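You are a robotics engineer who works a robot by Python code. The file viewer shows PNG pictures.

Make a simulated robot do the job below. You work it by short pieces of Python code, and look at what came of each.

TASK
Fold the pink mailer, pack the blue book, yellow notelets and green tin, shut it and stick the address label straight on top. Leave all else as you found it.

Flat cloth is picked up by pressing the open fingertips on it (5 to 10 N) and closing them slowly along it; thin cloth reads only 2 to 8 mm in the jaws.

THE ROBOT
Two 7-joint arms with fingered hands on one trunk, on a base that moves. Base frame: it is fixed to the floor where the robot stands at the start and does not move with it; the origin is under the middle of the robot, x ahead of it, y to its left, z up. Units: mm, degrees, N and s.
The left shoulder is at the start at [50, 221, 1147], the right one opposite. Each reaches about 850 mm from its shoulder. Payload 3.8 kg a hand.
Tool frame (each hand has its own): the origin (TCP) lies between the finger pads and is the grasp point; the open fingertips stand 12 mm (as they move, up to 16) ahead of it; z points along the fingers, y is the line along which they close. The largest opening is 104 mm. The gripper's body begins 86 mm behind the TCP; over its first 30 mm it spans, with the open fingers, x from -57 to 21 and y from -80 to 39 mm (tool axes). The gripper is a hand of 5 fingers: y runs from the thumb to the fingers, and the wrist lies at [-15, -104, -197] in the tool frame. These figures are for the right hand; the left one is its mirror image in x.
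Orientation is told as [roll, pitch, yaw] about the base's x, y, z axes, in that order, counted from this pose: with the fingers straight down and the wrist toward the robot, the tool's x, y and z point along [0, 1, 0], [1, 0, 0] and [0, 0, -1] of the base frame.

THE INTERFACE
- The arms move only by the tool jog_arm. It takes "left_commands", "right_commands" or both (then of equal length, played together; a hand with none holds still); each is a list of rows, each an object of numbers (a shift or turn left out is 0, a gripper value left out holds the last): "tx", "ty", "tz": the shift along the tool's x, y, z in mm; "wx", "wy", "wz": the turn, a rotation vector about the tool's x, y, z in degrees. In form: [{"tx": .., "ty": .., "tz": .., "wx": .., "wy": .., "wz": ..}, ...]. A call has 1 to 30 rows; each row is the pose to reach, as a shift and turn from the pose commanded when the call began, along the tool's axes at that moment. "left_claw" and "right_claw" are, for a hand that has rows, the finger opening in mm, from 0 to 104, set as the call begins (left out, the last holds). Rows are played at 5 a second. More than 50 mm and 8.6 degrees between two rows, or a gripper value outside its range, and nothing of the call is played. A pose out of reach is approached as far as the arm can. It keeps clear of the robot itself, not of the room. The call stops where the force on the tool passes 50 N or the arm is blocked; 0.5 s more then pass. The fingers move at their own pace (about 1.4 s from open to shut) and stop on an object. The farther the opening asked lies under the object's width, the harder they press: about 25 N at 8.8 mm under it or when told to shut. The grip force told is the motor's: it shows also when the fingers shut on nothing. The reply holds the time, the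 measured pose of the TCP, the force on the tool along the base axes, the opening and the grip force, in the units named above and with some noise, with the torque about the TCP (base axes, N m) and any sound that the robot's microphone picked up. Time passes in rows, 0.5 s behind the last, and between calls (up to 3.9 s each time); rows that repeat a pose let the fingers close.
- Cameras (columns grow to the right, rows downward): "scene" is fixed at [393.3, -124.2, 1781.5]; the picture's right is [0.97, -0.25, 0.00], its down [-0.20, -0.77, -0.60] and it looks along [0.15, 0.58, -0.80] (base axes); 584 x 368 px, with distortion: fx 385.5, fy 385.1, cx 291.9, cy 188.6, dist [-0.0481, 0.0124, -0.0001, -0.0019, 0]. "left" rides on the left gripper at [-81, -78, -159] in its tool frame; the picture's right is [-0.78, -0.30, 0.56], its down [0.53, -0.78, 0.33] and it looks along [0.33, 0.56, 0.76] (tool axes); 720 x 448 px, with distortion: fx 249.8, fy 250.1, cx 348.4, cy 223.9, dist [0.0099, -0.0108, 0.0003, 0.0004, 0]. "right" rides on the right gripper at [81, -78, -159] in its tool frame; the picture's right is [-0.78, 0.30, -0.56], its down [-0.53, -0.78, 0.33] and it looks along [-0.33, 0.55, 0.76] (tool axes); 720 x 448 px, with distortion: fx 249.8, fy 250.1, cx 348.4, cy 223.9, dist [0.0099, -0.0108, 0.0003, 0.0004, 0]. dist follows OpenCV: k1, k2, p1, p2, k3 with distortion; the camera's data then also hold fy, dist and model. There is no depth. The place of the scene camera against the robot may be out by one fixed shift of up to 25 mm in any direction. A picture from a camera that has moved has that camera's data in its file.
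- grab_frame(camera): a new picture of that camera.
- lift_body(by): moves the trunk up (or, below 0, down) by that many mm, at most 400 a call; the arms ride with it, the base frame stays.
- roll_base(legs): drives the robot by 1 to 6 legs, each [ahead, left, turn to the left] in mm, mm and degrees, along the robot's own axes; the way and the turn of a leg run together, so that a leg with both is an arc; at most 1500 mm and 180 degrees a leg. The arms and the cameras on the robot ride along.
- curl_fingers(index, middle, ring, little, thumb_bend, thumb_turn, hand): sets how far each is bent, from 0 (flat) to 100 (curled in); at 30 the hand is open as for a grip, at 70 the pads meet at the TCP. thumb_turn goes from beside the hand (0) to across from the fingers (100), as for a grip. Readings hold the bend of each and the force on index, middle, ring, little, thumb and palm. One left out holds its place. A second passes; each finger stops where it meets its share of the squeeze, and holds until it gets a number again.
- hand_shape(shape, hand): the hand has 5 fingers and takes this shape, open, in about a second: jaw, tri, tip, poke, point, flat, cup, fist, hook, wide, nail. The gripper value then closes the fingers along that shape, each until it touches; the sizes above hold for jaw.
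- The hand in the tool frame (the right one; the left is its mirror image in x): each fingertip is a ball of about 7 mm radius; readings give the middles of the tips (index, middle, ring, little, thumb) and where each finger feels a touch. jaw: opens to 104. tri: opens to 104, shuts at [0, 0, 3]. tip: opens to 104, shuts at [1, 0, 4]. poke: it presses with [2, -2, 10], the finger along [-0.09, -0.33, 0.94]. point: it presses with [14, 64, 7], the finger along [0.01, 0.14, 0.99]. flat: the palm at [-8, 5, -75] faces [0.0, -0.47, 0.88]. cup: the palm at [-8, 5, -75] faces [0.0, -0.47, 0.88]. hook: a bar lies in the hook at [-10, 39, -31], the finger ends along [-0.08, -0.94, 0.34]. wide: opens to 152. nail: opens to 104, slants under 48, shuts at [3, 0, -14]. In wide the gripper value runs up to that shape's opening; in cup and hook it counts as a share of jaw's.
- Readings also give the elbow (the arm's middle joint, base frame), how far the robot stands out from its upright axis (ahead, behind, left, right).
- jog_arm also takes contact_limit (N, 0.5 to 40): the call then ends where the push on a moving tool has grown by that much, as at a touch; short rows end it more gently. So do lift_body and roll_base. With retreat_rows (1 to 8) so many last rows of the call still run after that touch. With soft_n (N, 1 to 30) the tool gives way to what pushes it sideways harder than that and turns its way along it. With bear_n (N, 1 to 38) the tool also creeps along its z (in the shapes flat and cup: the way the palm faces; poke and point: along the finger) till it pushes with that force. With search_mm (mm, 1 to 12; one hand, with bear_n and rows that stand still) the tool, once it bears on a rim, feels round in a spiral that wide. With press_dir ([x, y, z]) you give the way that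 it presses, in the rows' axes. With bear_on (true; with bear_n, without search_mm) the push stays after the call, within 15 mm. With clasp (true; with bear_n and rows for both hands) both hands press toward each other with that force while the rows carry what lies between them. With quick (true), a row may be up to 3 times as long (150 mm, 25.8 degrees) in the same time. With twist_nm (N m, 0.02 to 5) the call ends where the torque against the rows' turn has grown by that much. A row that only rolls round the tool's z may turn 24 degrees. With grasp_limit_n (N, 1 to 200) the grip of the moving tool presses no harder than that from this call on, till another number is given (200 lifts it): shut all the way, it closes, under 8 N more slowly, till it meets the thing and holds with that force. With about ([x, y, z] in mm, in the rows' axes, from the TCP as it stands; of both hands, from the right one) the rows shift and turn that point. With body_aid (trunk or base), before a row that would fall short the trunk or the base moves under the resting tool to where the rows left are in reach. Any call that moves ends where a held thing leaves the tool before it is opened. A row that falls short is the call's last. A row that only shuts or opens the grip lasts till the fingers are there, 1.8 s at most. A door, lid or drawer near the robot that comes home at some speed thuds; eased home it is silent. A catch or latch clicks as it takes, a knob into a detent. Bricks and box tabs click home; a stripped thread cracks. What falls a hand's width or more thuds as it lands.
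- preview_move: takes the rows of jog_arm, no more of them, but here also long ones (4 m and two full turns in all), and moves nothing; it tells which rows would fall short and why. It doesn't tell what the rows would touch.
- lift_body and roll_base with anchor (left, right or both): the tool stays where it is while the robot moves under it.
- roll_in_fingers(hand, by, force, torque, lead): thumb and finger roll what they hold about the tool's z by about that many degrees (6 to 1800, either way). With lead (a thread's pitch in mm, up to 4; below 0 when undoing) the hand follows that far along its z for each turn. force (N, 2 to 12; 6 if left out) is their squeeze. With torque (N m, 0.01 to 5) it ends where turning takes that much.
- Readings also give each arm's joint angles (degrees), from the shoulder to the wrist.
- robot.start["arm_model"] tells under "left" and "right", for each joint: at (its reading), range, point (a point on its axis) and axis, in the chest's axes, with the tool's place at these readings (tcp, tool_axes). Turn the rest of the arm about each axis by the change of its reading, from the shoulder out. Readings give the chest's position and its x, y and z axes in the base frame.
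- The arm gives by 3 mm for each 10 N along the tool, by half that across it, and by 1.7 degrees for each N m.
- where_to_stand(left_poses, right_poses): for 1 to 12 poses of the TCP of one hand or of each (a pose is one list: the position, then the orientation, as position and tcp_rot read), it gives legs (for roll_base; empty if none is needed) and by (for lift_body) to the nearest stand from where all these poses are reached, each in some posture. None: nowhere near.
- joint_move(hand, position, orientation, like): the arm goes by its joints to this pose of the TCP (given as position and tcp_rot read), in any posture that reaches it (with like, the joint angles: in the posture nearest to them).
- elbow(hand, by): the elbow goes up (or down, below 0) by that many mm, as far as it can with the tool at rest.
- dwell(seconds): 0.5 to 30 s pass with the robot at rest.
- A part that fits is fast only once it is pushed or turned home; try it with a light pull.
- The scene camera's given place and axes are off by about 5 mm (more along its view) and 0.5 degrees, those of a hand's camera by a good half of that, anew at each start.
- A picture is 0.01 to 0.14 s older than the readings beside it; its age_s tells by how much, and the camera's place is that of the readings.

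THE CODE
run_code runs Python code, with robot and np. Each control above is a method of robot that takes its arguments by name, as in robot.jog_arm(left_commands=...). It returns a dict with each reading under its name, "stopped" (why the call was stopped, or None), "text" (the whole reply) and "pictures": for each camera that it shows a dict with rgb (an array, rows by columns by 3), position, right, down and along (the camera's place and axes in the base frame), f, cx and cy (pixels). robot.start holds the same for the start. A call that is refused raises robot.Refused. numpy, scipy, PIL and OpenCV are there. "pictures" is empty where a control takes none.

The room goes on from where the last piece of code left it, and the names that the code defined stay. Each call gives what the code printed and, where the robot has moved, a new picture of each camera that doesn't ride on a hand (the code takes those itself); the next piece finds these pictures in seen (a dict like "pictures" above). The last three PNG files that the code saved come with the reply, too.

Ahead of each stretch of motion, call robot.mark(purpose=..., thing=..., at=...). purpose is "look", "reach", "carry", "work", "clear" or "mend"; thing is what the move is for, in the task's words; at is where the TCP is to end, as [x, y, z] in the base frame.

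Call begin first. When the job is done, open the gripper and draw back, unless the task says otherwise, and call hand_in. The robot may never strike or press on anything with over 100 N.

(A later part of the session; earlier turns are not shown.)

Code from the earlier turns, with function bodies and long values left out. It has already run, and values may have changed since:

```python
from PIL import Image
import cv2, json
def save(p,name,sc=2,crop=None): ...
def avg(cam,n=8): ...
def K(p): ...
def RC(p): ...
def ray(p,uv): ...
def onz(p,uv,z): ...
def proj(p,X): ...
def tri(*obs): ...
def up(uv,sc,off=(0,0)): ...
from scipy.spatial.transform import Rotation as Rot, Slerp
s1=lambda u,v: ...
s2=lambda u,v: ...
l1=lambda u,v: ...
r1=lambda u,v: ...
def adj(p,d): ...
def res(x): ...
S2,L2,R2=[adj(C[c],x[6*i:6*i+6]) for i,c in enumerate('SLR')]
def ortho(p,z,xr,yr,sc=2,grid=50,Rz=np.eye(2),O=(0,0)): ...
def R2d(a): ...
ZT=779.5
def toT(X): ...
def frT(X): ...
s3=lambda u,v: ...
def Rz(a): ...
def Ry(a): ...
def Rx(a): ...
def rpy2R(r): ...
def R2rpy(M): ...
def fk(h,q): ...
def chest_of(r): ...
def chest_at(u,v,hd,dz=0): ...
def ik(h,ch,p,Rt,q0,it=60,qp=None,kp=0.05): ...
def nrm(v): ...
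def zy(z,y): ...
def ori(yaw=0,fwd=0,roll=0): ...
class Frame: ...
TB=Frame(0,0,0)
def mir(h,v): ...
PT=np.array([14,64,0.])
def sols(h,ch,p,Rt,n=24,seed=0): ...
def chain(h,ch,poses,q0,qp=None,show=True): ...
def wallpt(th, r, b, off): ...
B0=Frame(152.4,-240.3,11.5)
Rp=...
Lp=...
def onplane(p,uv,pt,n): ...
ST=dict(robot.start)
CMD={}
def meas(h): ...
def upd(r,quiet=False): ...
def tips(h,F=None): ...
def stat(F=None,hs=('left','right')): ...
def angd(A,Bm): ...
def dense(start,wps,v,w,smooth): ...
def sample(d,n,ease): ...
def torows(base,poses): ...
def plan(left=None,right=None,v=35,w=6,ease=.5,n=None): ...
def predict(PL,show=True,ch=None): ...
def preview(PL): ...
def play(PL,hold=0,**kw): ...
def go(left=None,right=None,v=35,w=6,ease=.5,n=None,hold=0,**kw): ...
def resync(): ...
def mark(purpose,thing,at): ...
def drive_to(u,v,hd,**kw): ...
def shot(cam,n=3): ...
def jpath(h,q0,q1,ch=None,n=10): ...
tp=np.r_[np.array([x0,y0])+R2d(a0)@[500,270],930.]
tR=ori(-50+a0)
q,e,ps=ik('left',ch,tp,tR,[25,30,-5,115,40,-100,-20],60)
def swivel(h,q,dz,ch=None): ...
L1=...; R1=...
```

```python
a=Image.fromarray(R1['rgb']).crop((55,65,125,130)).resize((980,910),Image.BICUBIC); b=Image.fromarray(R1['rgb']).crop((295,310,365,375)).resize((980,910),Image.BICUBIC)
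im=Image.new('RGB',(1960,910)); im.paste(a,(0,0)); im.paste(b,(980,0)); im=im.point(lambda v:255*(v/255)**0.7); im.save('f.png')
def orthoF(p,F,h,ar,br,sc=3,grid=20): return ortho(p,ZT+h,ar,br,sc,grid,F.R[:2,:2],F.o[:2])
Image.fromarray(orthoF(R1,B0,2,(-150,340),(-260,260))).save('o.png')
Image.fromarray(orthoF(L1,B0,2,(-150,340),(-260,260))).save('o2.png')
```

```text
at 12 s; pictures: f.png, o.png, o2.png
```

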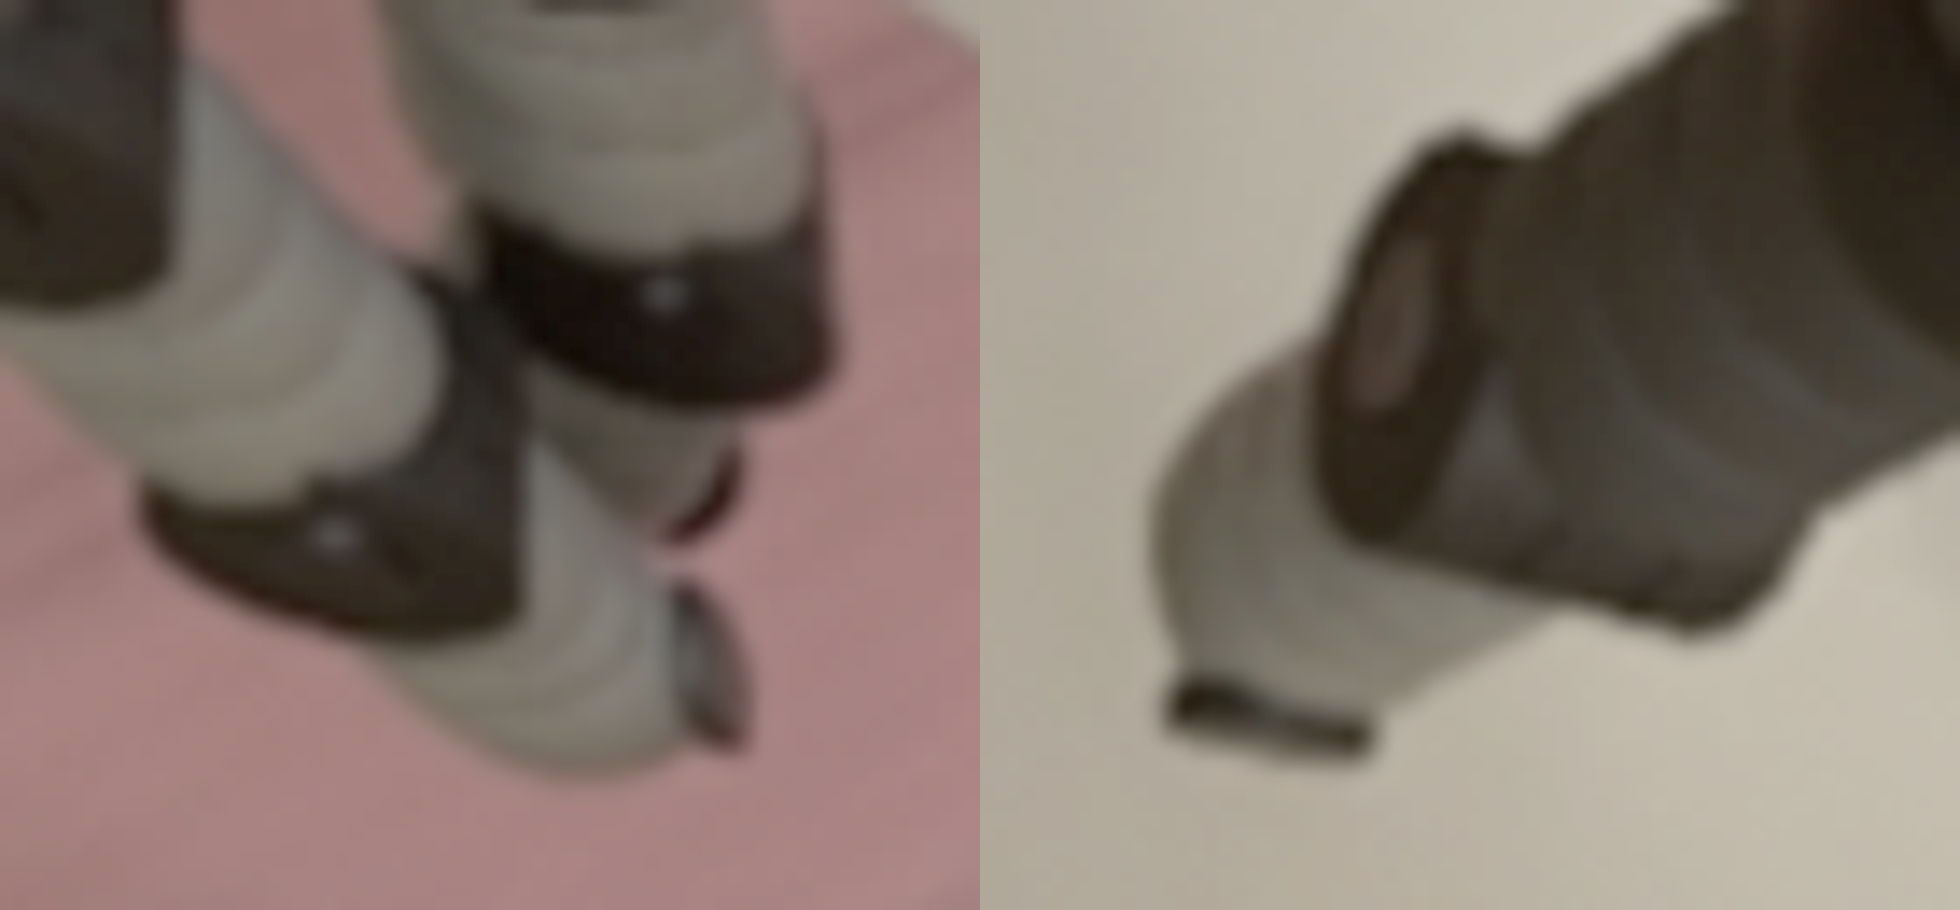

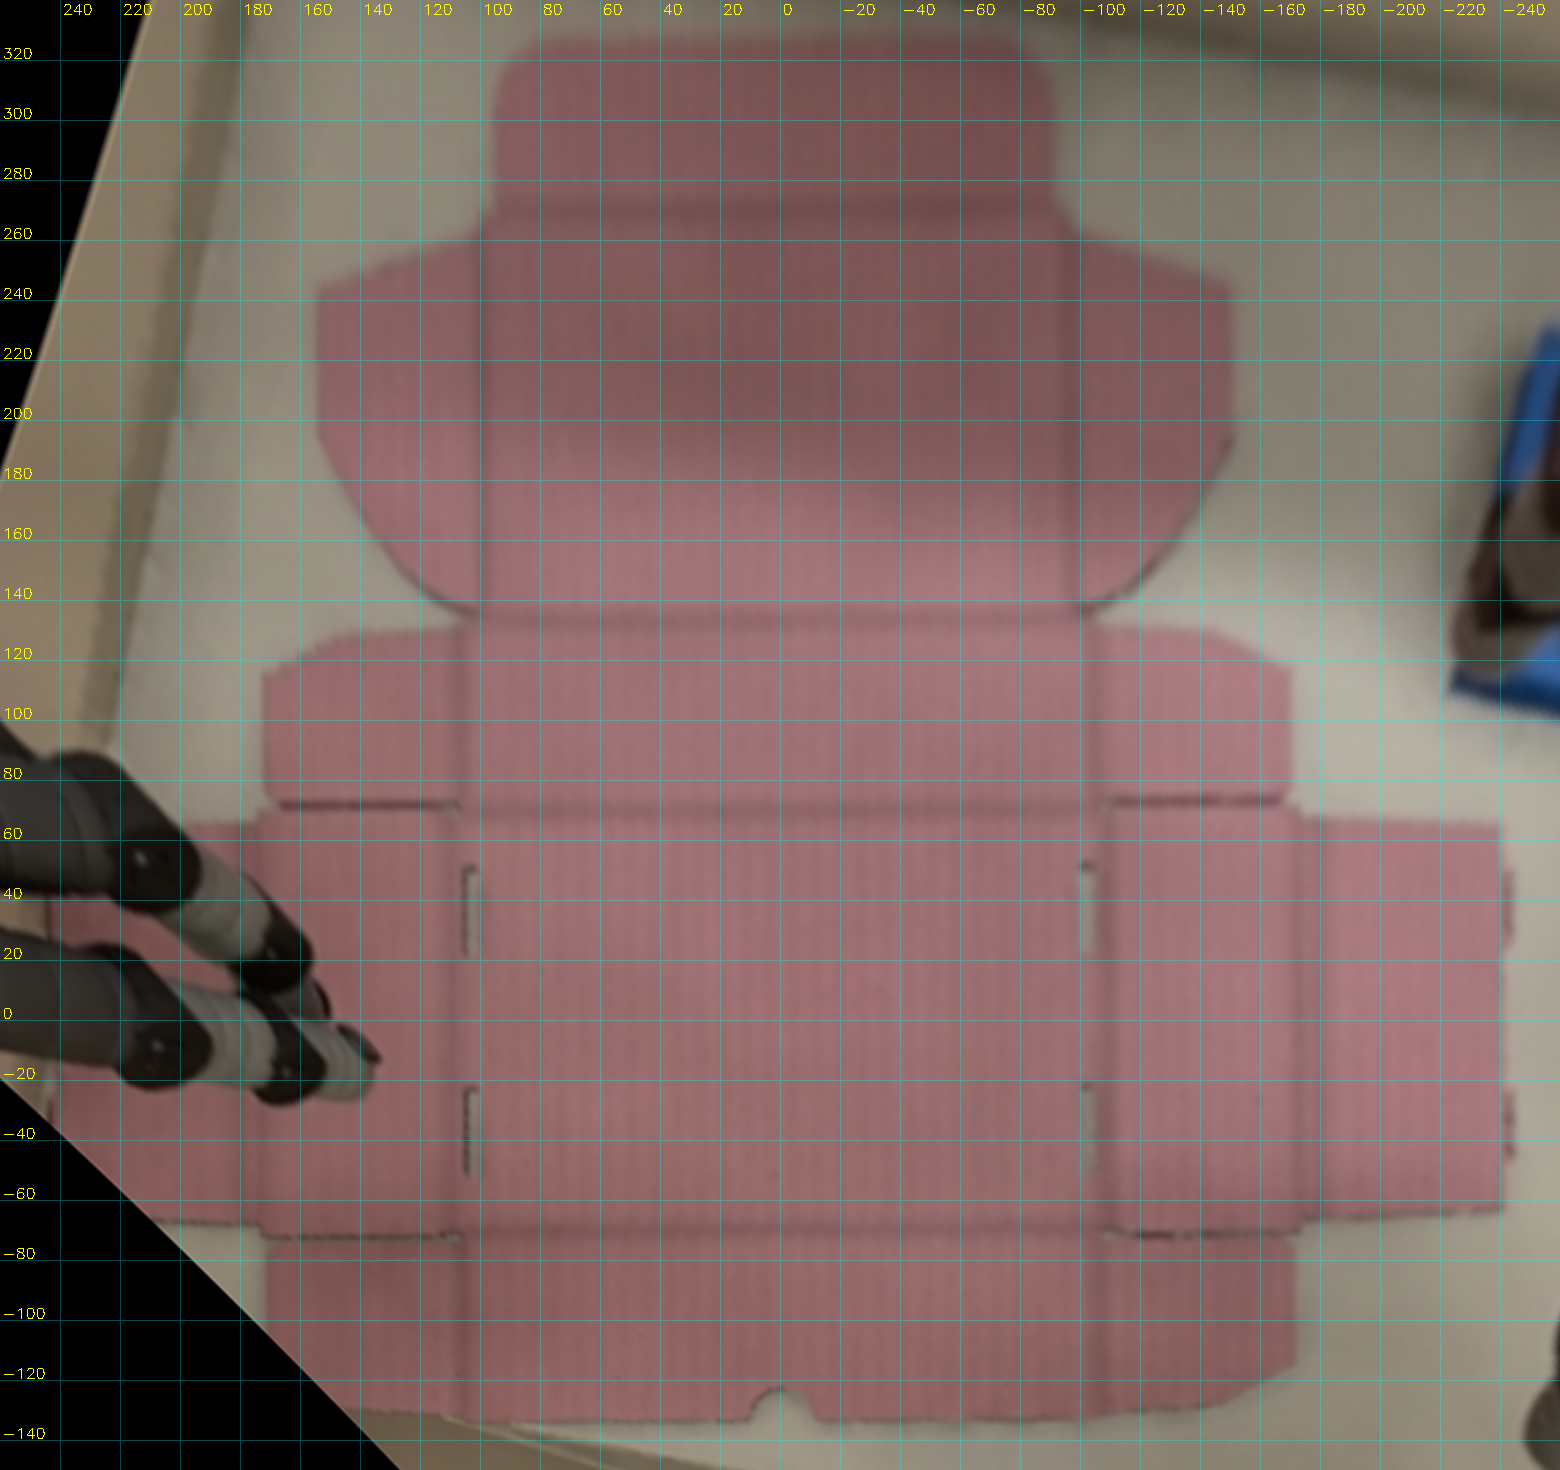

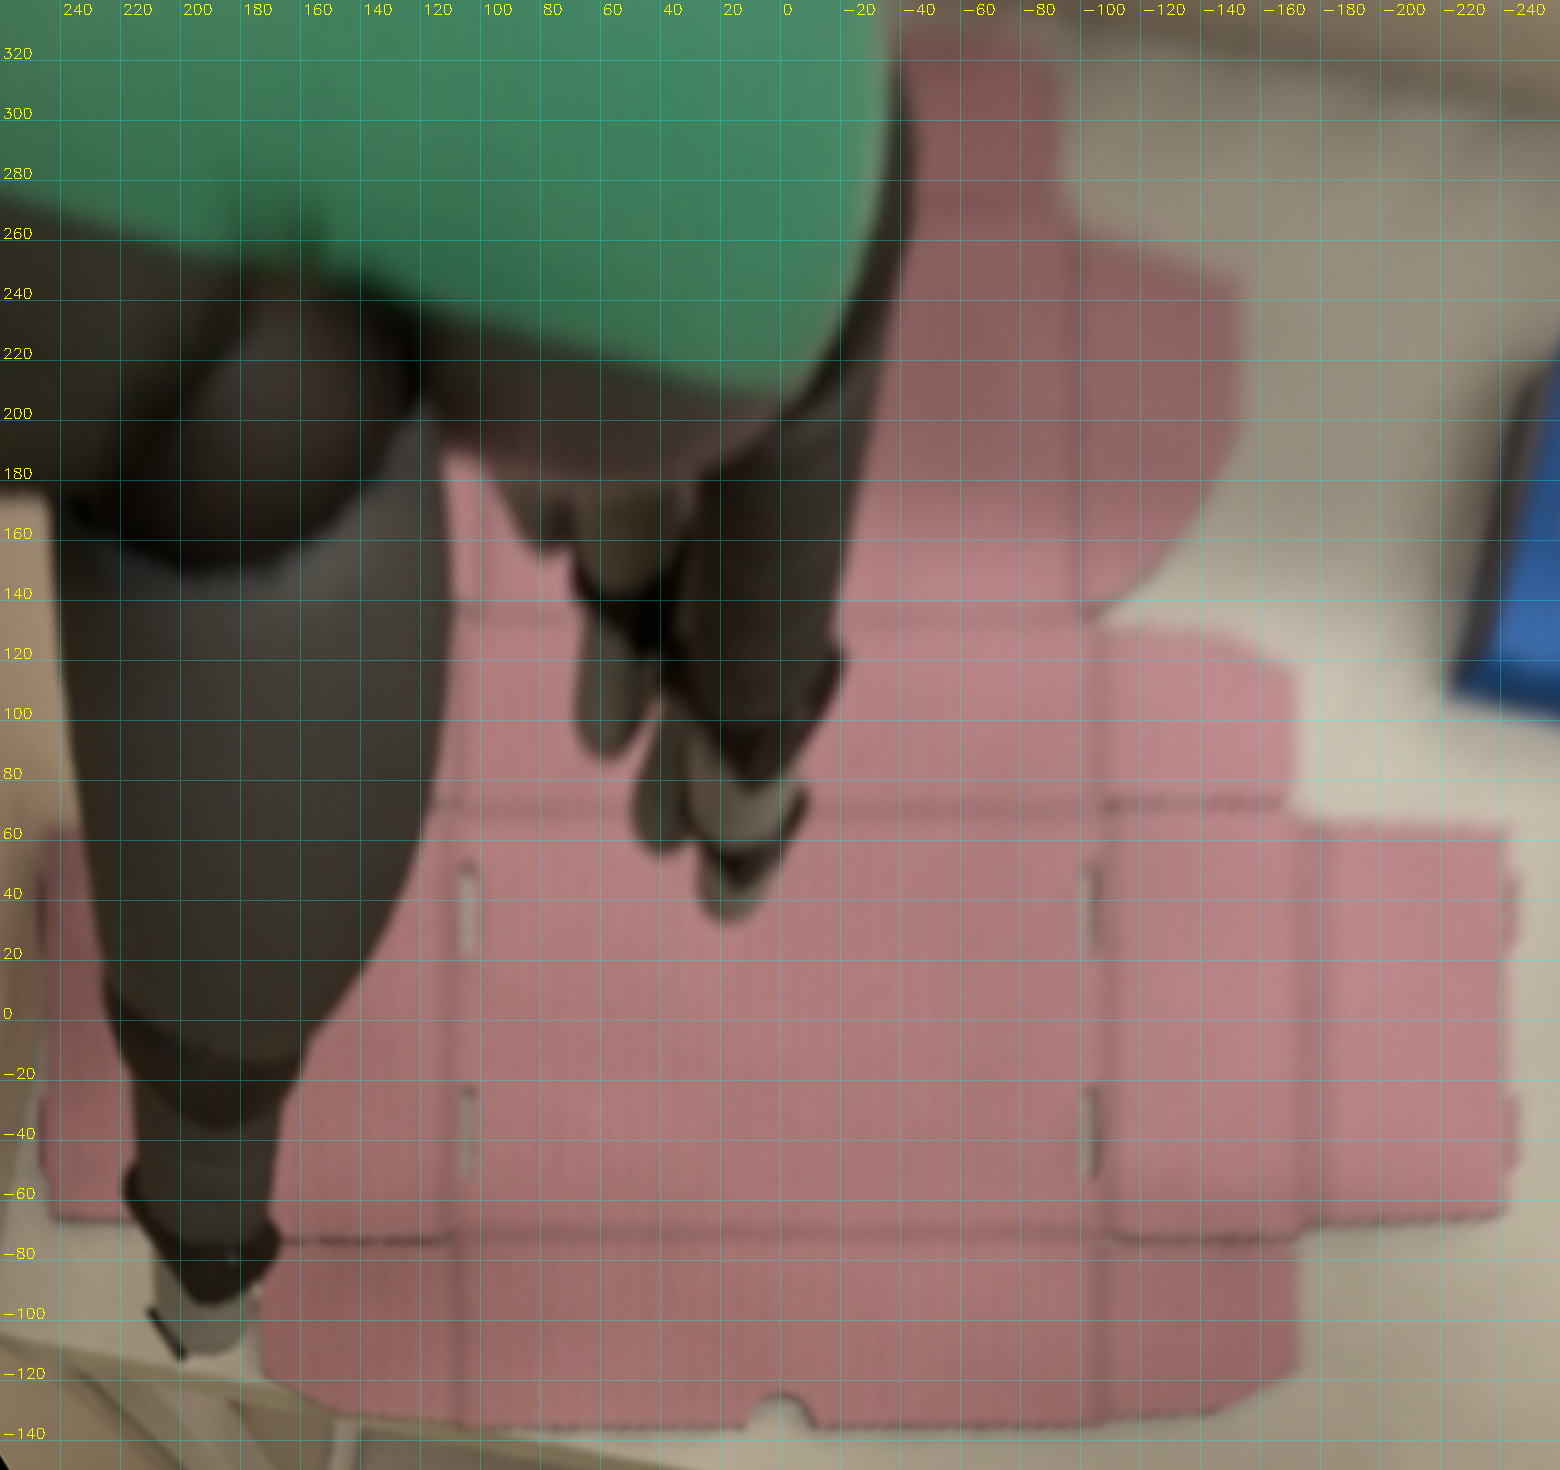

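```python
pR,RR=meas('right'); pL,RL=meas('left')
def f1(u,v): return up((u,v),14,(55,65))
def f2(u,v): return up((u-980,v),14,(295,310))
for uv,x_ in [((1270,730),0),((1170,715),4),((1370,745),-4),((1170,715),-4),((1370,745),4)]:
    print(uv,x_,((onplane(R1,f2(*uv),pR+RR@[x_,0,0],RR[:,0])-pR)@RR).round(1))
print('thumb centre px',(proj(R1,tips('right')[4])[0]-[295,310])*14+[980+7,7],'idx centre px',(proj(R1,tips('left')[0])[0]-[55,65])*14+7)
for uv,x_ in [((745,750),-10),((690,710),-10),((680,590),-2),((745,680),-2),((335,535),-15),((590,670),-6)]:
    print(uv,x_,((onplane(R1,f1(*uv),pL+RL@[x_,0,0],RL[:,0])-pL)@RL).round(1))
print('PIP',((onplane(R1,up((104,153),2),pL+RL@[-15,0,0],RL[:,0])-pL)@RL).round(1))
print(RL.T@ray(R1,f1(590,670))[1], ST['left_fingertips'])
# folding model
def rotax(p,a,deg):
    M=np.eye(4); Q=Rot.from_rotvec(nrm(a)*np.radians(deg)).as_matrix(); M[:3,:3]=Q; M[:3,3]=np.array(p)-Q@np.array(p); return M
HM=1.25
def panels(A):
    g=lambda k:A.get(k,0); out={}; I=np.eye(4)
    def add(n,M,poly): P_=np.array([[a,b,HM,1] for a,b in poly]); out[n]=(P_@M.T)[:,:3]
    add('base',I,[(-70,-110),(-70,110),(70,110),(70,-110)])
    Mf=rotax([-70,0,HM],[0,1,0],g('front')); add('front',Mf,[(-70,-106),(-70,106),(-134,106),(-134,11),(-124,0),(-134,-11),(-134,-106)])
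    Mb=rotax([70,0,HM],[0,-1,0],g('back')); add('back',Mb,[(70,-106),(70,106),(133.5,106),(133.5,-106)])
    Ml=Mb@rotax([133.5,0,HM],[0,-1,0],g('lid')); add('lid',Ml,[(133.5,-97),(133.5,97),(270,97),(270,-97)])
    add('tuck',Ml@rotax([270,0,HM],[0,-1,0],g('tuck')),[(270,-94),(270,94),(310,94),(322,88),(327,76),(327,-76),(322,-88),(310,-94)])
    for s,n in ((1,'L'),(-1,'R')):
        add('ef'+n,Mf@rotax([0,s*106,HM],[s,0,0],g('ef'+n)),[(-73,s*106),(-73,s*166),(-78,s*172),(-116,s*172),(-130,s*145),(-132,s*106)])
        add('eb'+n,Mb@rotax([0,s*106,HM],[s,0,0],g('eb'+n)),[(73,s*106),(73,s*166),(78,s*172),(116,s*172),(129,s*145),(131,s*106)])
        add('dust'+n,Ml@rotax([0,s*97,HM],[s,0,0],g('dust'+n)),[(135,s*97),(141,s*114),(151,s*126),(172,s*141),(196,s*153),(245,s*152),(263,s*97)])
        Ms=rotax([0,s*110,HM],[s,0,0],g('side'+n)); add('side'+n,Ms,[(-71,s*110),(71,s*110),(71,s*173.5),(-71,s*173.5)])
        M2=Ms@rotax([0,s*173.5,HM],[s,0,0],g('roll'+n)/2); M3=M2@rotax([0,s*180.5,HM],[s,0,0],g('roll'+n)/2)
        add('in'+n,M3,[(-67.5,s*180.5),(67.5,s*180.5),(65,s*242),(49,s*242),(48,s*245),(25,s*245),(24,s*242),(-24,s*242),(-25,s*245),(-48,s*245),(-49,s*242),(-65,s*242)])
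        for a0 in (-51,22): add(f'slot{n}{a0}',I,[(a0,s*100),(a0+29,s*100),(a0+29,s*105),(a0,s*105)])
    return out
def view(p,name,F=None,A=None,sc=None,box=None,pts=None,gam=1,W=1400,only=None):
    im=p['rgb']; Hh,Ww=im.shape[:2]
    if box is None: box=(0,0,Ww,Hh)
    sc=sc or min(W/(box[2]-box[0]),1100/(box[3]-box[1]))
    I=Image.fromarray(im).crop(box); I=I.resize((int(I.width*sc),int(I.height*sc)),Image.BICUBIC)
    if gam!=1: I=I.point(lambda v:255*(v/255)**gam)
    I=np.array(I); ov=I.copy(); f=lambda X:((proj(p,X)-box[:2]+.5)*sc-.5)
    if A is not None:
        for n,P_ in panels(A).items():
            if only and not any(n.startswith(o) for o in only): continue
            Q=np.concatenate([np.linspace(a,b,6) for a,b in zip(P_,np.roll(P_,-1,0))]); uv=f(Q@F.R.T+F.o)
            if (uv>-900).all(): cv2.polylines(ov,[np.round(uv*16).astype(np.int32)],True,(0,255,255),1,cv2.LINE_AA,4)
    if pts is not None:
        for q_ in f(np.array(pts)): cv2.circle(ov,(int(q_[0]),int(q_[1])),3,(255,255,0),-1)
    I=cv2.addWeighted(I,.35,ov,.65,0)
    if name: Image.fromarray(I).save(name)
    return I
view(R1,'r.png',B0,{})
```

```text
(1270, 730) 0 [  0.  -63.9  -2.3]
(1170, 715) 4 [  4.  -64.7  -0.5]
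(1370, 745) -4 [ -4.  -63.   -4.2]
(1170, 715) -4 [ -4.  -63.4  16. ]
(1370, 745) 4 [  4.  -64.4 -18.8]
thumb centre px [1269.03846997  602.21435289] idx centre px [503.76074934 710.24381357]
(745, 750) -10 [-10.   68.   -1.4]
(690, 710) -10 [-10.   66.1  -4.2]
(680, 590) -2 [-2.  66.  -3.9]
(745, 680) -2 [-2.  67.7  3.1]
(335, 535) -15 [-15.   55.4 -21. ]
(590, 670) -6 [-6.  61.9 -1.4]
PIP [-15.   47.3 -42. ]
[ 0.60568031 -0.10044621  0.78934271] [[-6.2, 57.8, 2.6], [11.2, 59.2, 3.6], [27.5, 59.6, 0.2], [42.7, 57.0, -19.0], [0.7, -59.7, 2.2]]
at 12 s; pictures: r.png
```

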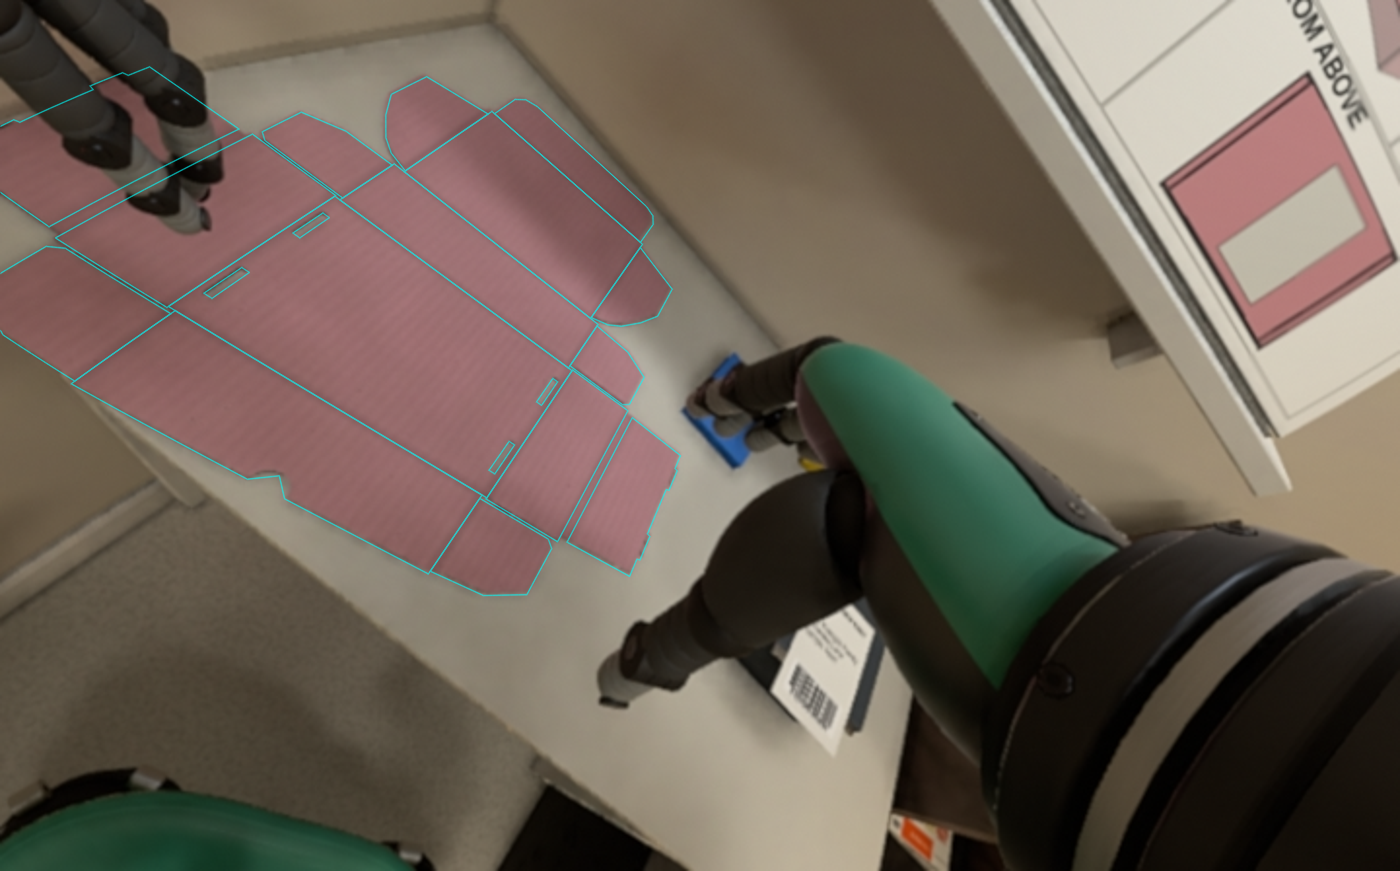

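```python
B=Frame(40,-265,0)
def fing(az,tau,spin):
    # finger pointing left (+b), turned az toward the robot, tau below level; spin 0: nail down, 90: nail away from robot
    z=np.array([-np.sin(np.radians(az))*np.cos(np.radians(tau)),np.cos(np.radians(az))*np.cos(np.radians(tau)),-np.sin(np.radians(tau))])
    M=zy(z,[0,0,-1]); return M@Rz(-spin)
print(fing(0,30,90).round(2))
Rp=[('wait',B.pose([140,-200,60],fing(10,33,30),PT)),('back0',B.pose([128,-92,22],fing(12,30,30),PT)),('back55',B.pose(wallpt(55,55,-90,9),fing(5,33,45),PT)),('back115',B.pose(wallpt(115,55,-90,9),fing(-8,35,55),PT))]
ch=chest_of(ST); chain('right',ch,Rp,ST['right_joint angles'])
Lp=[('over',B0.pose([-27,45,40],ori(-15))),('hold0',B0.pose([-27,45,13],ori(-15))),('hold',B.pose([-27,45,13],ori(-15))),('rock',B.pose([-30,45,16],Ry(-12)@ori(-15))),('yaw',B.pose([0,70,13],ori(-80)))]
chain('left',ch,Lp,ST['left_joint angles']);
```

```text
[[ 0.    1.    0.  ]
 [ 0.5  -0.    0.87]
 [ 0.87 -0.   -0.5 ]]
wait       [  31  -13   -2  101    9 -103   82] err 0/0 elb [-189. -650.  117.] wr [  89. -576.  278.]
back0      [ 32 -20  -9  87   6 -90  86] err 0/0 elb [-199. -616.  129.] wr [  83. -483.  234.]
back55     [ 21 -18 -17 100  -1 -82  84] err 0/0 elb [-244. -631.  105.] wr [  20. -478.  230.]
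back115    [  8 -18 -31 111 -19 -77  95] err 0/0 elb [-309. -642.   94.] wr [ -75. -452.  227.]
over       [ 34  23 -15  94  30 -76  -1] err 0/0 elb [-299. -182.  134.] wr [  14. -180.  237.]
hold0      [ 32  22 -15  92  29 -72  -2] err 0/0 elb [-305. -186.  129.] wr [  14. -180.  210.]
hold       [ 13  32  -8 113  40 -74  -9] err 0/0 elb [-400. -161.  120.] wr [ -84. -178.  210.]
rock       [  2  32  -3 119  39 -59 -13] err 0/0 elb [-447. -171.  116.] wr [-126. -178.  189.]
yaw        [ 44  35 -26  75  80 -92 -79] err 0/0 elb [-290. -126.  184.] wr [ 37. -90. 210.]
at 12 s; pictures: none, as the robot has not moved
```

```python
mark('reach','pink mailer',B0.p([-27,45,20]))
upd(robot.hand_shape(shape='tip',hand='left')); upd(robot.hand_shape(shape='point',hand='right')); resync()
print(ST['left_fingertips'],ST['right_fingertips'],ST['right_bend'],ST['left_bend'])
PL=plan(left=[B0.pose([-35,48,60],ori(-17)),B0.pose([-27,45,21],ori(-15))],right=[Rp[0][1]],w=6.5); predict(PL)
if preview(PL):
    play(PL,left_claw=50); stat(B0); print(ST['left_fingertips'])
    L1=shot('left'); R1=shot('right'); view(L1,'l.png',B0,{}); view(R1,'r.png',B0,{})
```

```text
[[-0.4, 58.1, 2.0], [9.7, -3.6, -47.8], [25.0, -6.7, -54.9], [35.4, -7.5, -62.1], [0.0, -60.7, 2.1]] [[14.4, 64.0, -0.7], [-8.9, -8.7, -55.8], [-25.6, -10.3, -60.2], [-36.8, -9.5, -61.6], [18.2, 31.4, -25.4]] [28.0, 99.0, 98.0, 96.0, 97.0, 61.0] [31.0, 93.0, 95.0, 96.0, 30.0, 97.0]
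pred left 13 rows; err 0.0 q [ 32  23 -15  92  29 -73  -2] elb [-304. -184.  130.] elb v -184.0 -121.0 wr v max -93.0 wr [  14. -180.  218.]
pred right 13 rows; err 0.0 q [  31  -11   -4  101   11 -103   83] elb [-186. -659.  115.] elb v -684.0 -659.0 wr v max -462.0 wr [  89. -576.  278.]
preview: ['every row is in reach']
  > left joints allow a turn about the tool's z of: [90.0, -140.0]
  > right joints allow a turn about the tool's z of: [90.0, -80.0]
  left off 1.8 mm 0.3 deg, force 0.7
t 18.5 base [56.1, 1.1, 38.0] chest [65.7, 5.3, 1151.9]
left tcp [-28.4  44.9  22.1] rpy [ -0.2   0.1 -14.8] F [ 0.6 -0.4 -0.2] gap 49.1 tip ff [0.0, 0.1, 0.0, 0.0, 0.0, 0.0]
   idx [ 2.3 36.8 18.1] thumb [-60.4  53.5  19.5] q [ 33  23 -15  93  29 -74  -1] elbT [-302. -184.  130.]
right tcp [ -62.1 -197.9  100. ] rpy [ 38.   46.5 -44.4] F [ 0.1  0.1 -0.5] gap 96.2 point ff [0.0, 0.1, 0.0, 0.1, 0.0, 0.0]
   idx [ -19.7 -224.9   60. ] thumb [ -31.7 -231.5  100.2] q [ 37  14 -23 101  36 -93 105] elbT [-135. -767.  131.]
[[0.1, 31.8, 3.9], [9.6, -4.6, -46.4], [25.0, -6.7, -54.9], [37.1, -8.2, -62.0], [0.2, -33.1, 2.7]]
at 18 s; pictures: scene, l.png, r.png
```

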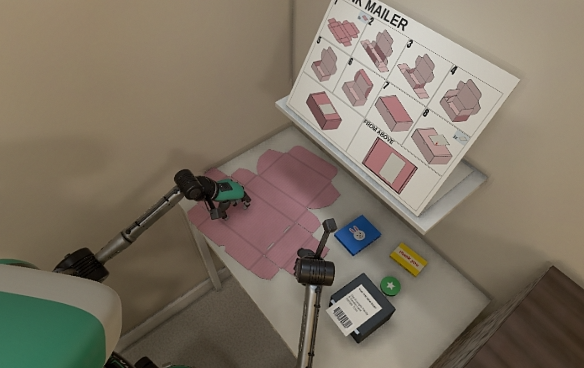

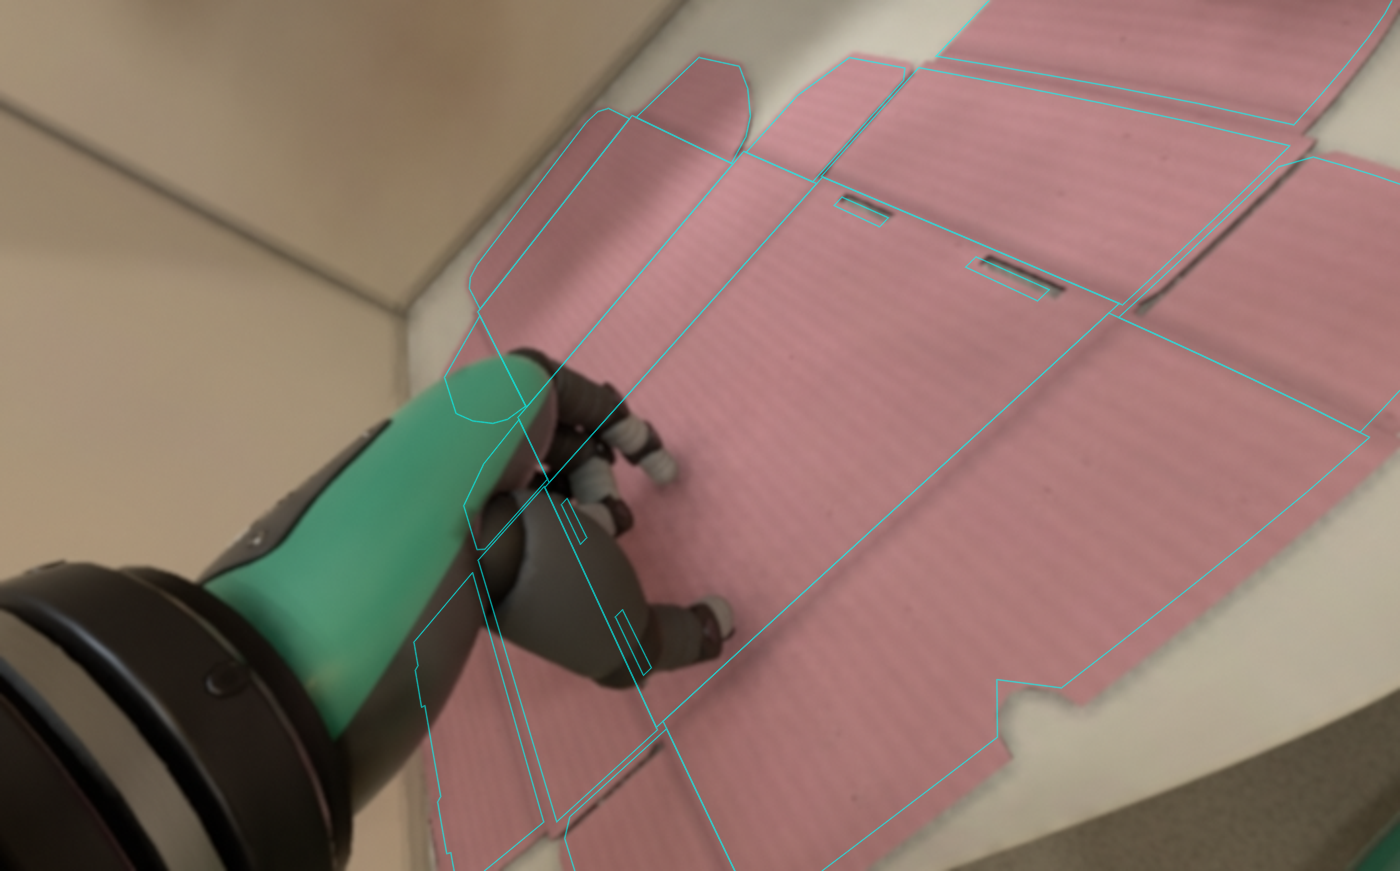

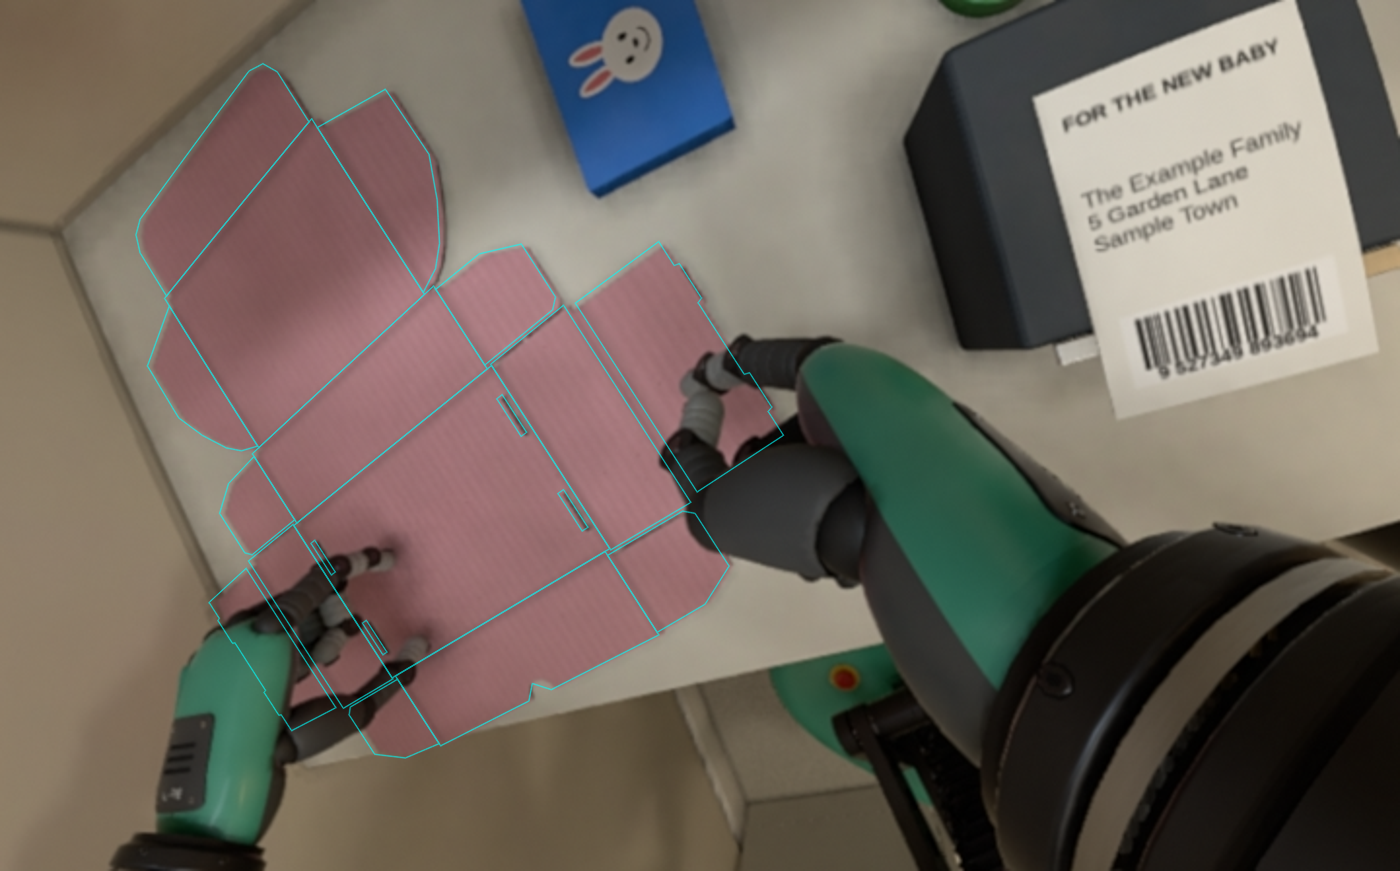

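```python
mark('reach','pink mailer',B0.p([-27,45,13]))
go(left=[B0.pose([-27,45,14],ori(-15,1))],n=2,hold=3,bear_n=6); stat(B0,['left']); print(ST['left_fingertips'])
```

```text
> left joints allow a turn about the tool's z of: [90.0, -140.0]
t 19.9 base [56.1, 1.1, 38.0] chest [65.3, 4.7, 1151.9]
left tcp [-26.9  45.3  15.2] rpy [  0.1  -0.6 -14.9] F [-1.5 -0.3  6. ] gap 50.0 tip ff [0.0, 0.1, 0.0, 0.0, 6.6, 0.1]
   idx [ 3.9 37.2 11.6] thumb [-59.1  54.1  11.9] q [ 32  22 -15  92  29 -72  -2] elbT [-306. -185.  129.]
[[0.1, 31.8, 3.9], [9.6, -4.6, -46.4], [25.0, -6.7, -54.9], [37.1, -8.2, -62.0], [0.3, -33.4, 3.0]]
at 20 s; pictures: scene
```

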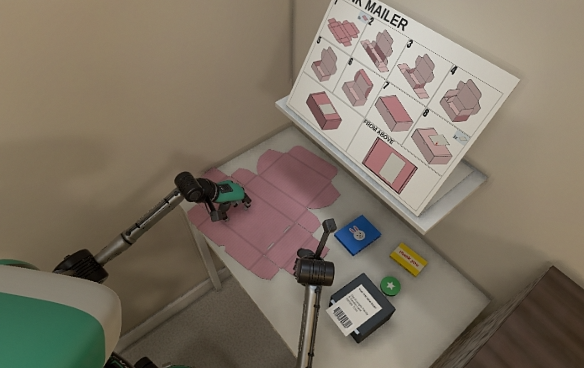

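```python
def play(PL,hold=0,**kw):
    PL={h:list(ps)+[ps[-1]]*hold for h,ps in PL.items()}; n=len(next(iter(PL.values()))); k=int(np.ceil(n/30)); cuts=np.linspace(0,n,k+1).round().astype(int)
    for i,j in zip(cuts,cuts[1:]):
        r=upd(robot.jog_arm(**{h+'_commands':torows(CMD[h],ps[i:j]) for h,ps in PL.items()},**kw))
        for h,ps in PL.items():
            m=meas(h); Fv=np.array(ST[h+'_force']); f=np.linalg.norm(Fv)
            if r['stopped'] or 'soft_n' in kw: CMD[h]=m
            elif 'bear_n' in kw:
                p,Rm=ps[j-1]; dz=nrm(CMD[h][1]@np.array(kw['press_dir'],float)) if 'press_dir' in kw else Rm[:,2]
                sh=dz*((m[0]-p)@dz-(Fv@dz)*(0.15+0.15*(dz@Rm[:,2])**2)); CMD[h]=(p+sh,Rm); PL[h]=[(a+sh,b) for a,b in ps]
            else:
                CMD[h]=ps[j-1]; d=np.linalg.norm(m[0]-CMD[h][0]); a=angd(m[1],CMD[h][1])
                if d>1.5 or a>1: print(f'  {h} off {d:.1f} mm {a:.1f} deg, force {f:.1f}')
                if f<2.5 and (d>2.5 or a>1.5): CMD[h]=m
        if r['stopped']: break
    return r
_upd=upd
def upd(r,quiet=False):
    r=dict(r); r['text']='\n'.join(l for l in r['text'].split('\n') if 'joints allow' not in l); return _upd(r)
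CMD['left']=B0.pose([-27,45,13.6],ori(-15,1))
mark('reach','pink mailer',B0.p([-27,45,14]))
go(left=[B0.pose([-27,45,12.7],ori(-15,-0.6))],n=1,hold=3,bear_n=8); stat(B0,['left']); print(ST['left_fingertips'],ST['left_wrist_torque'],B0.inv(CMD['left'][0]))
```

```text
t 21.2 base [56.2, 1.1, 38.0] chest [63.7, 4.5, 1151.9]
left tcp [-26.8  44.6  15.5] rpy [  0.3  -0.2 -15. ] F [-1.6 -1.7  9. ] gap 47.7 tip ff [7.7, 0.0, 0.0, 0.0, 0.8, 0.0]
   idx [ 2.7 36.4 11.4] thumb [-58.8  52.9  12.7] q [ 32  22 -15  92  29 -72  -2] elbT [-304. -184.  131.]
[[-0.3, 30.6, 4.2], [9.6, -4.6, -46.4], [25.0, -6.7, -54.9], [37.1, -8.2, -62.0], [-0.2, -33.1, 2.7]] [0.04, -0.22, -0.03] [-26.99892235  44.99971124  12.80653417]
at 21 s; pictures: scene
```

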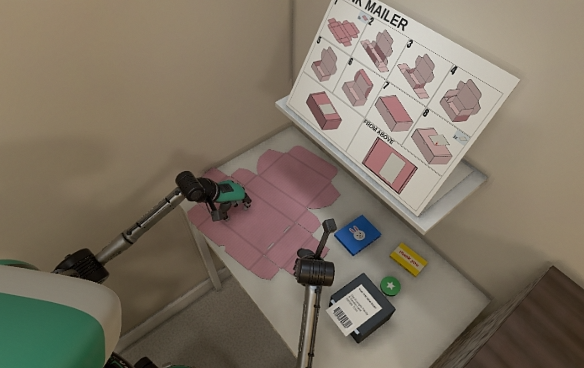

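```python
wp=[Frame(152.4+(40-152.4)*t,-240.3+(-265+240.3)*t,11.5*(1-t)).pose([-27,45,12.8],ori(-15,0.1)) for t in np.linspace(0,1,7)[1:]]
mark('work','pink mailer',wp[-1][0])
go(left=wp,v=13,hold=1,bear_n=9); stat(B,['left']); print(ST['left_wrist_torque'],B.inv(CMD['left'][0]))
R1=shot('right'); view(R1,'r.png',B,{})
```

```text
t 23.7 base [56.0, 1.1, 38.1] chest [63.6, 4.9, 1151.8]
left tcp [-27.9  45.7  14.3] rpy [  0.    0.  -15.2] F [-1.9  0.9  8.2] gap 39.2 tip ff [2.5, 0.0, 0.1, 0.0, 5.8, 0.0]
   idx [-8.8 39.7 12.5] thumb [-51.2  51.5  12.6] q [ 14  32  -9 113  41 -73  -8] elbT [-397. -157.  121.]
[-0.03, 0.12, -0.02] [-26.99838281  44.99956668  11.84073339]
at 24 s; pictures: scene, r.png
```

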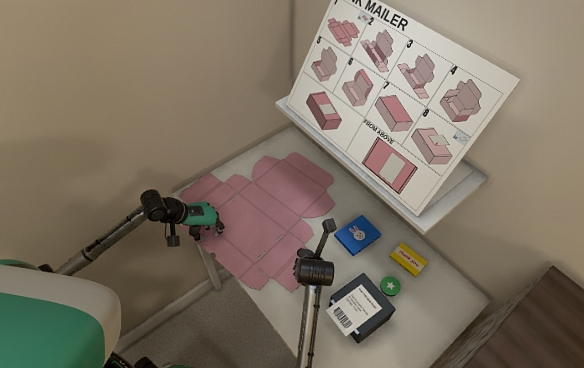

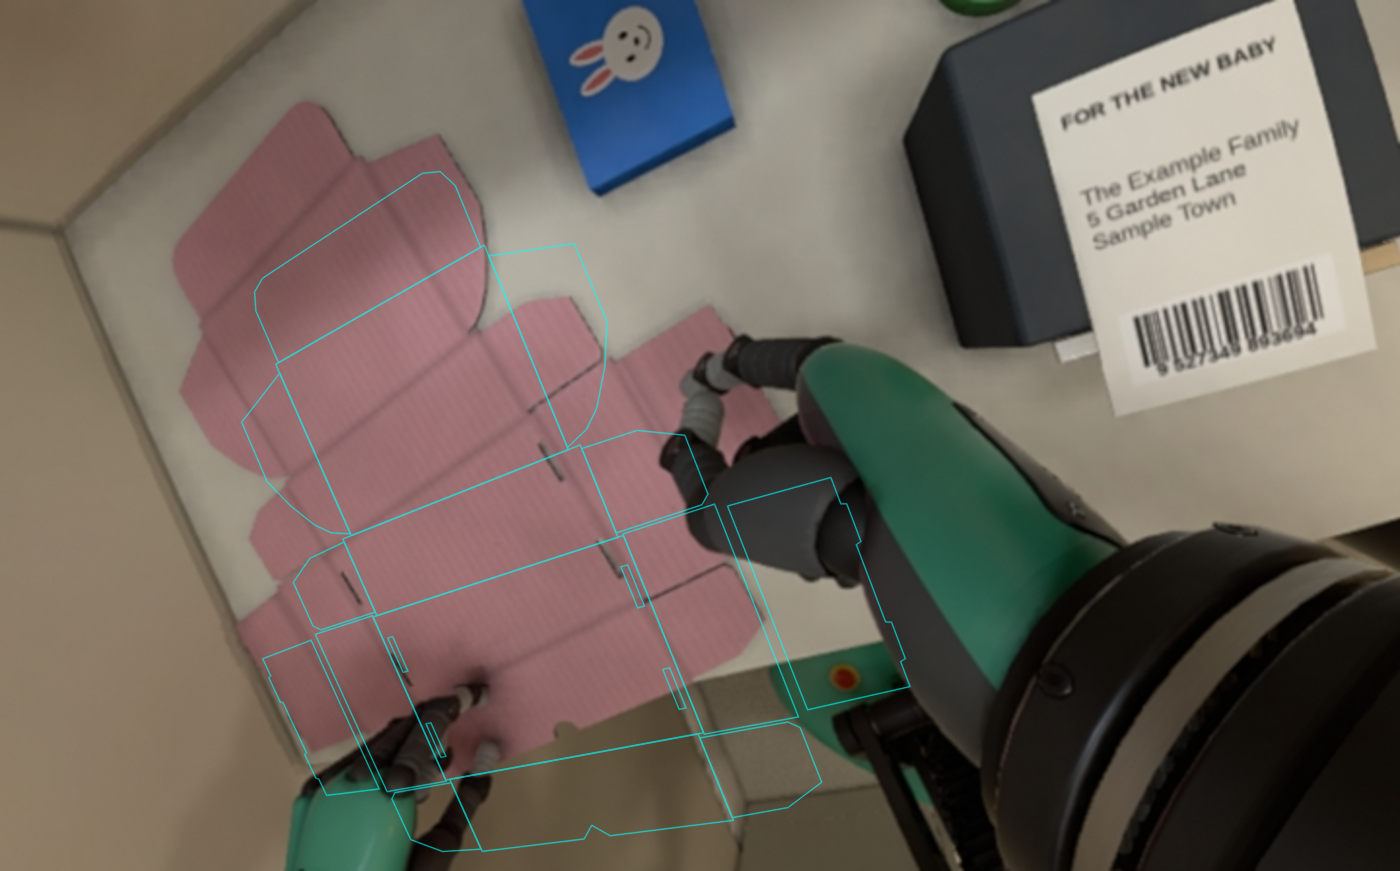

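```python
from scipy.ndimage import map_coordinates, gaussian_filter
from scipy.optimize import minimize
ZT=780.7; TB=Frame(0,0,0); B0=Frame(152.4,-240.3,11.5); HM=1.5
def pink(p):
    im=p['rgb'].astype(float); s=im.sum(2)+20
    return gaussian_filter((im[...,0]+im[...,2]-2*im[...,1])/s,0.6)
def edgepts(A,only=None,step=5):
    E=[];N=[]
    for n,P_ in panels(A).items():
        if n.startswith('slot') or (only and not any(n.startswith(o) for o in only)): continue
        c=P_.mean(0)
        for a,b in zip(P_,np.roll(P_,-1,0)):
            L_=np.linalg.norm(b-a)
            if L_<6: continue
            t=(b-a)/L_; nn=(c-a)-t*((c-a)@t); nn=nrm(nn)
            for s in np.arange(step/2,L_,step): E.append(a+t*s); N.append(nn)
    return np.array(E),np.array(N)
def escore(p,PK_,F,A,only=None,d=1.2):
    E,N=edgepts(A,only); Ew=E@F.R.T+F.o; u0=proj(p,Ew); u1=proj(p,Ew+N@F.R.T); nn=u1-u0; nn/=np.linalg.norm(nn,axis=1,keepdims=True)+1e-9
    f=lambda uv:map_coordinates(PK_,[uv[:,1],uv[:,0]],order=1,mode='nearest')
    return np.clip(f(u0+d*nn)-f(u0-d*nn),-0.0,0.12).sum()
def fitpose(ps,F,A,only=None,ds=(6,3,1.2)):
    PKs=[pink(p) for p in ps]; x_=np.array([F.u,F.v,F.psi],float)
    for d in ds:
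        f=lambda y:-sum(escore(p,k,Frame(*y),A,only,d) for p,k in zip(ps,PKs))
        r=minimize(f,x_,method='Nelder-Mead',options=dict(initial_simplex=x_+np.r_[[[0,0,0]],np.diag([d,d,d/3])],xatol=.05,fatol=.002)); x_=r.x
    print('pose',x_.round(1),'score %.1f'%-r.fun); return Frame(*x_)
S1=shot('scene'); L1=shot('left')
Bc=fitpose([R1],Frame(108,-250,7),{},ds=(12,6,3,1.2)); fitpose([S1],Bc,{}); fitpose([L1],Bc,{})
view(R1,'r.png',Bc,{}); view(L1,'l.png',Bc,{}); stat(Bc,['left']); print(ST['left_fingertips'],ST['left_bend'])
```

```text
pose [ 115.  -253.3    9.6] score 18.5
pose [ 117.9 -248.5    9.7] score 32.7
pose [ 115.8 -246.3    9.4] score 14.0
t 23.7 base [56.0, 1.1, 38.1] chest [63.6, 4.9, 1151.8]
left tcp [-95.8  50.8  13.1] rpy [  0.    0.  -24.8] F [-1.7  1.2  8.2] gap 39.2 tip ff [2.5, 0.0, 0.1, 0.0, 5.8, 0.0]
   idx [-77.9  41.7  11.3] thumb [-117.8   60.3   11.4] q [ 14  32  -9 113  41 -73  -8] elbT [-397. -157.  119.]
[[-0.8, 20.0, 1.8], [9.0, -4.2, -51.4], [24.7, -6.5, -59.6], [36.3, -7.4, -66.0], [-0.6, -24.0, 1.7]] [61.0, 96.0, 98.0, 99.0, 55.0, 100.0]
at 24 s; pictures: r.png, l.png
```

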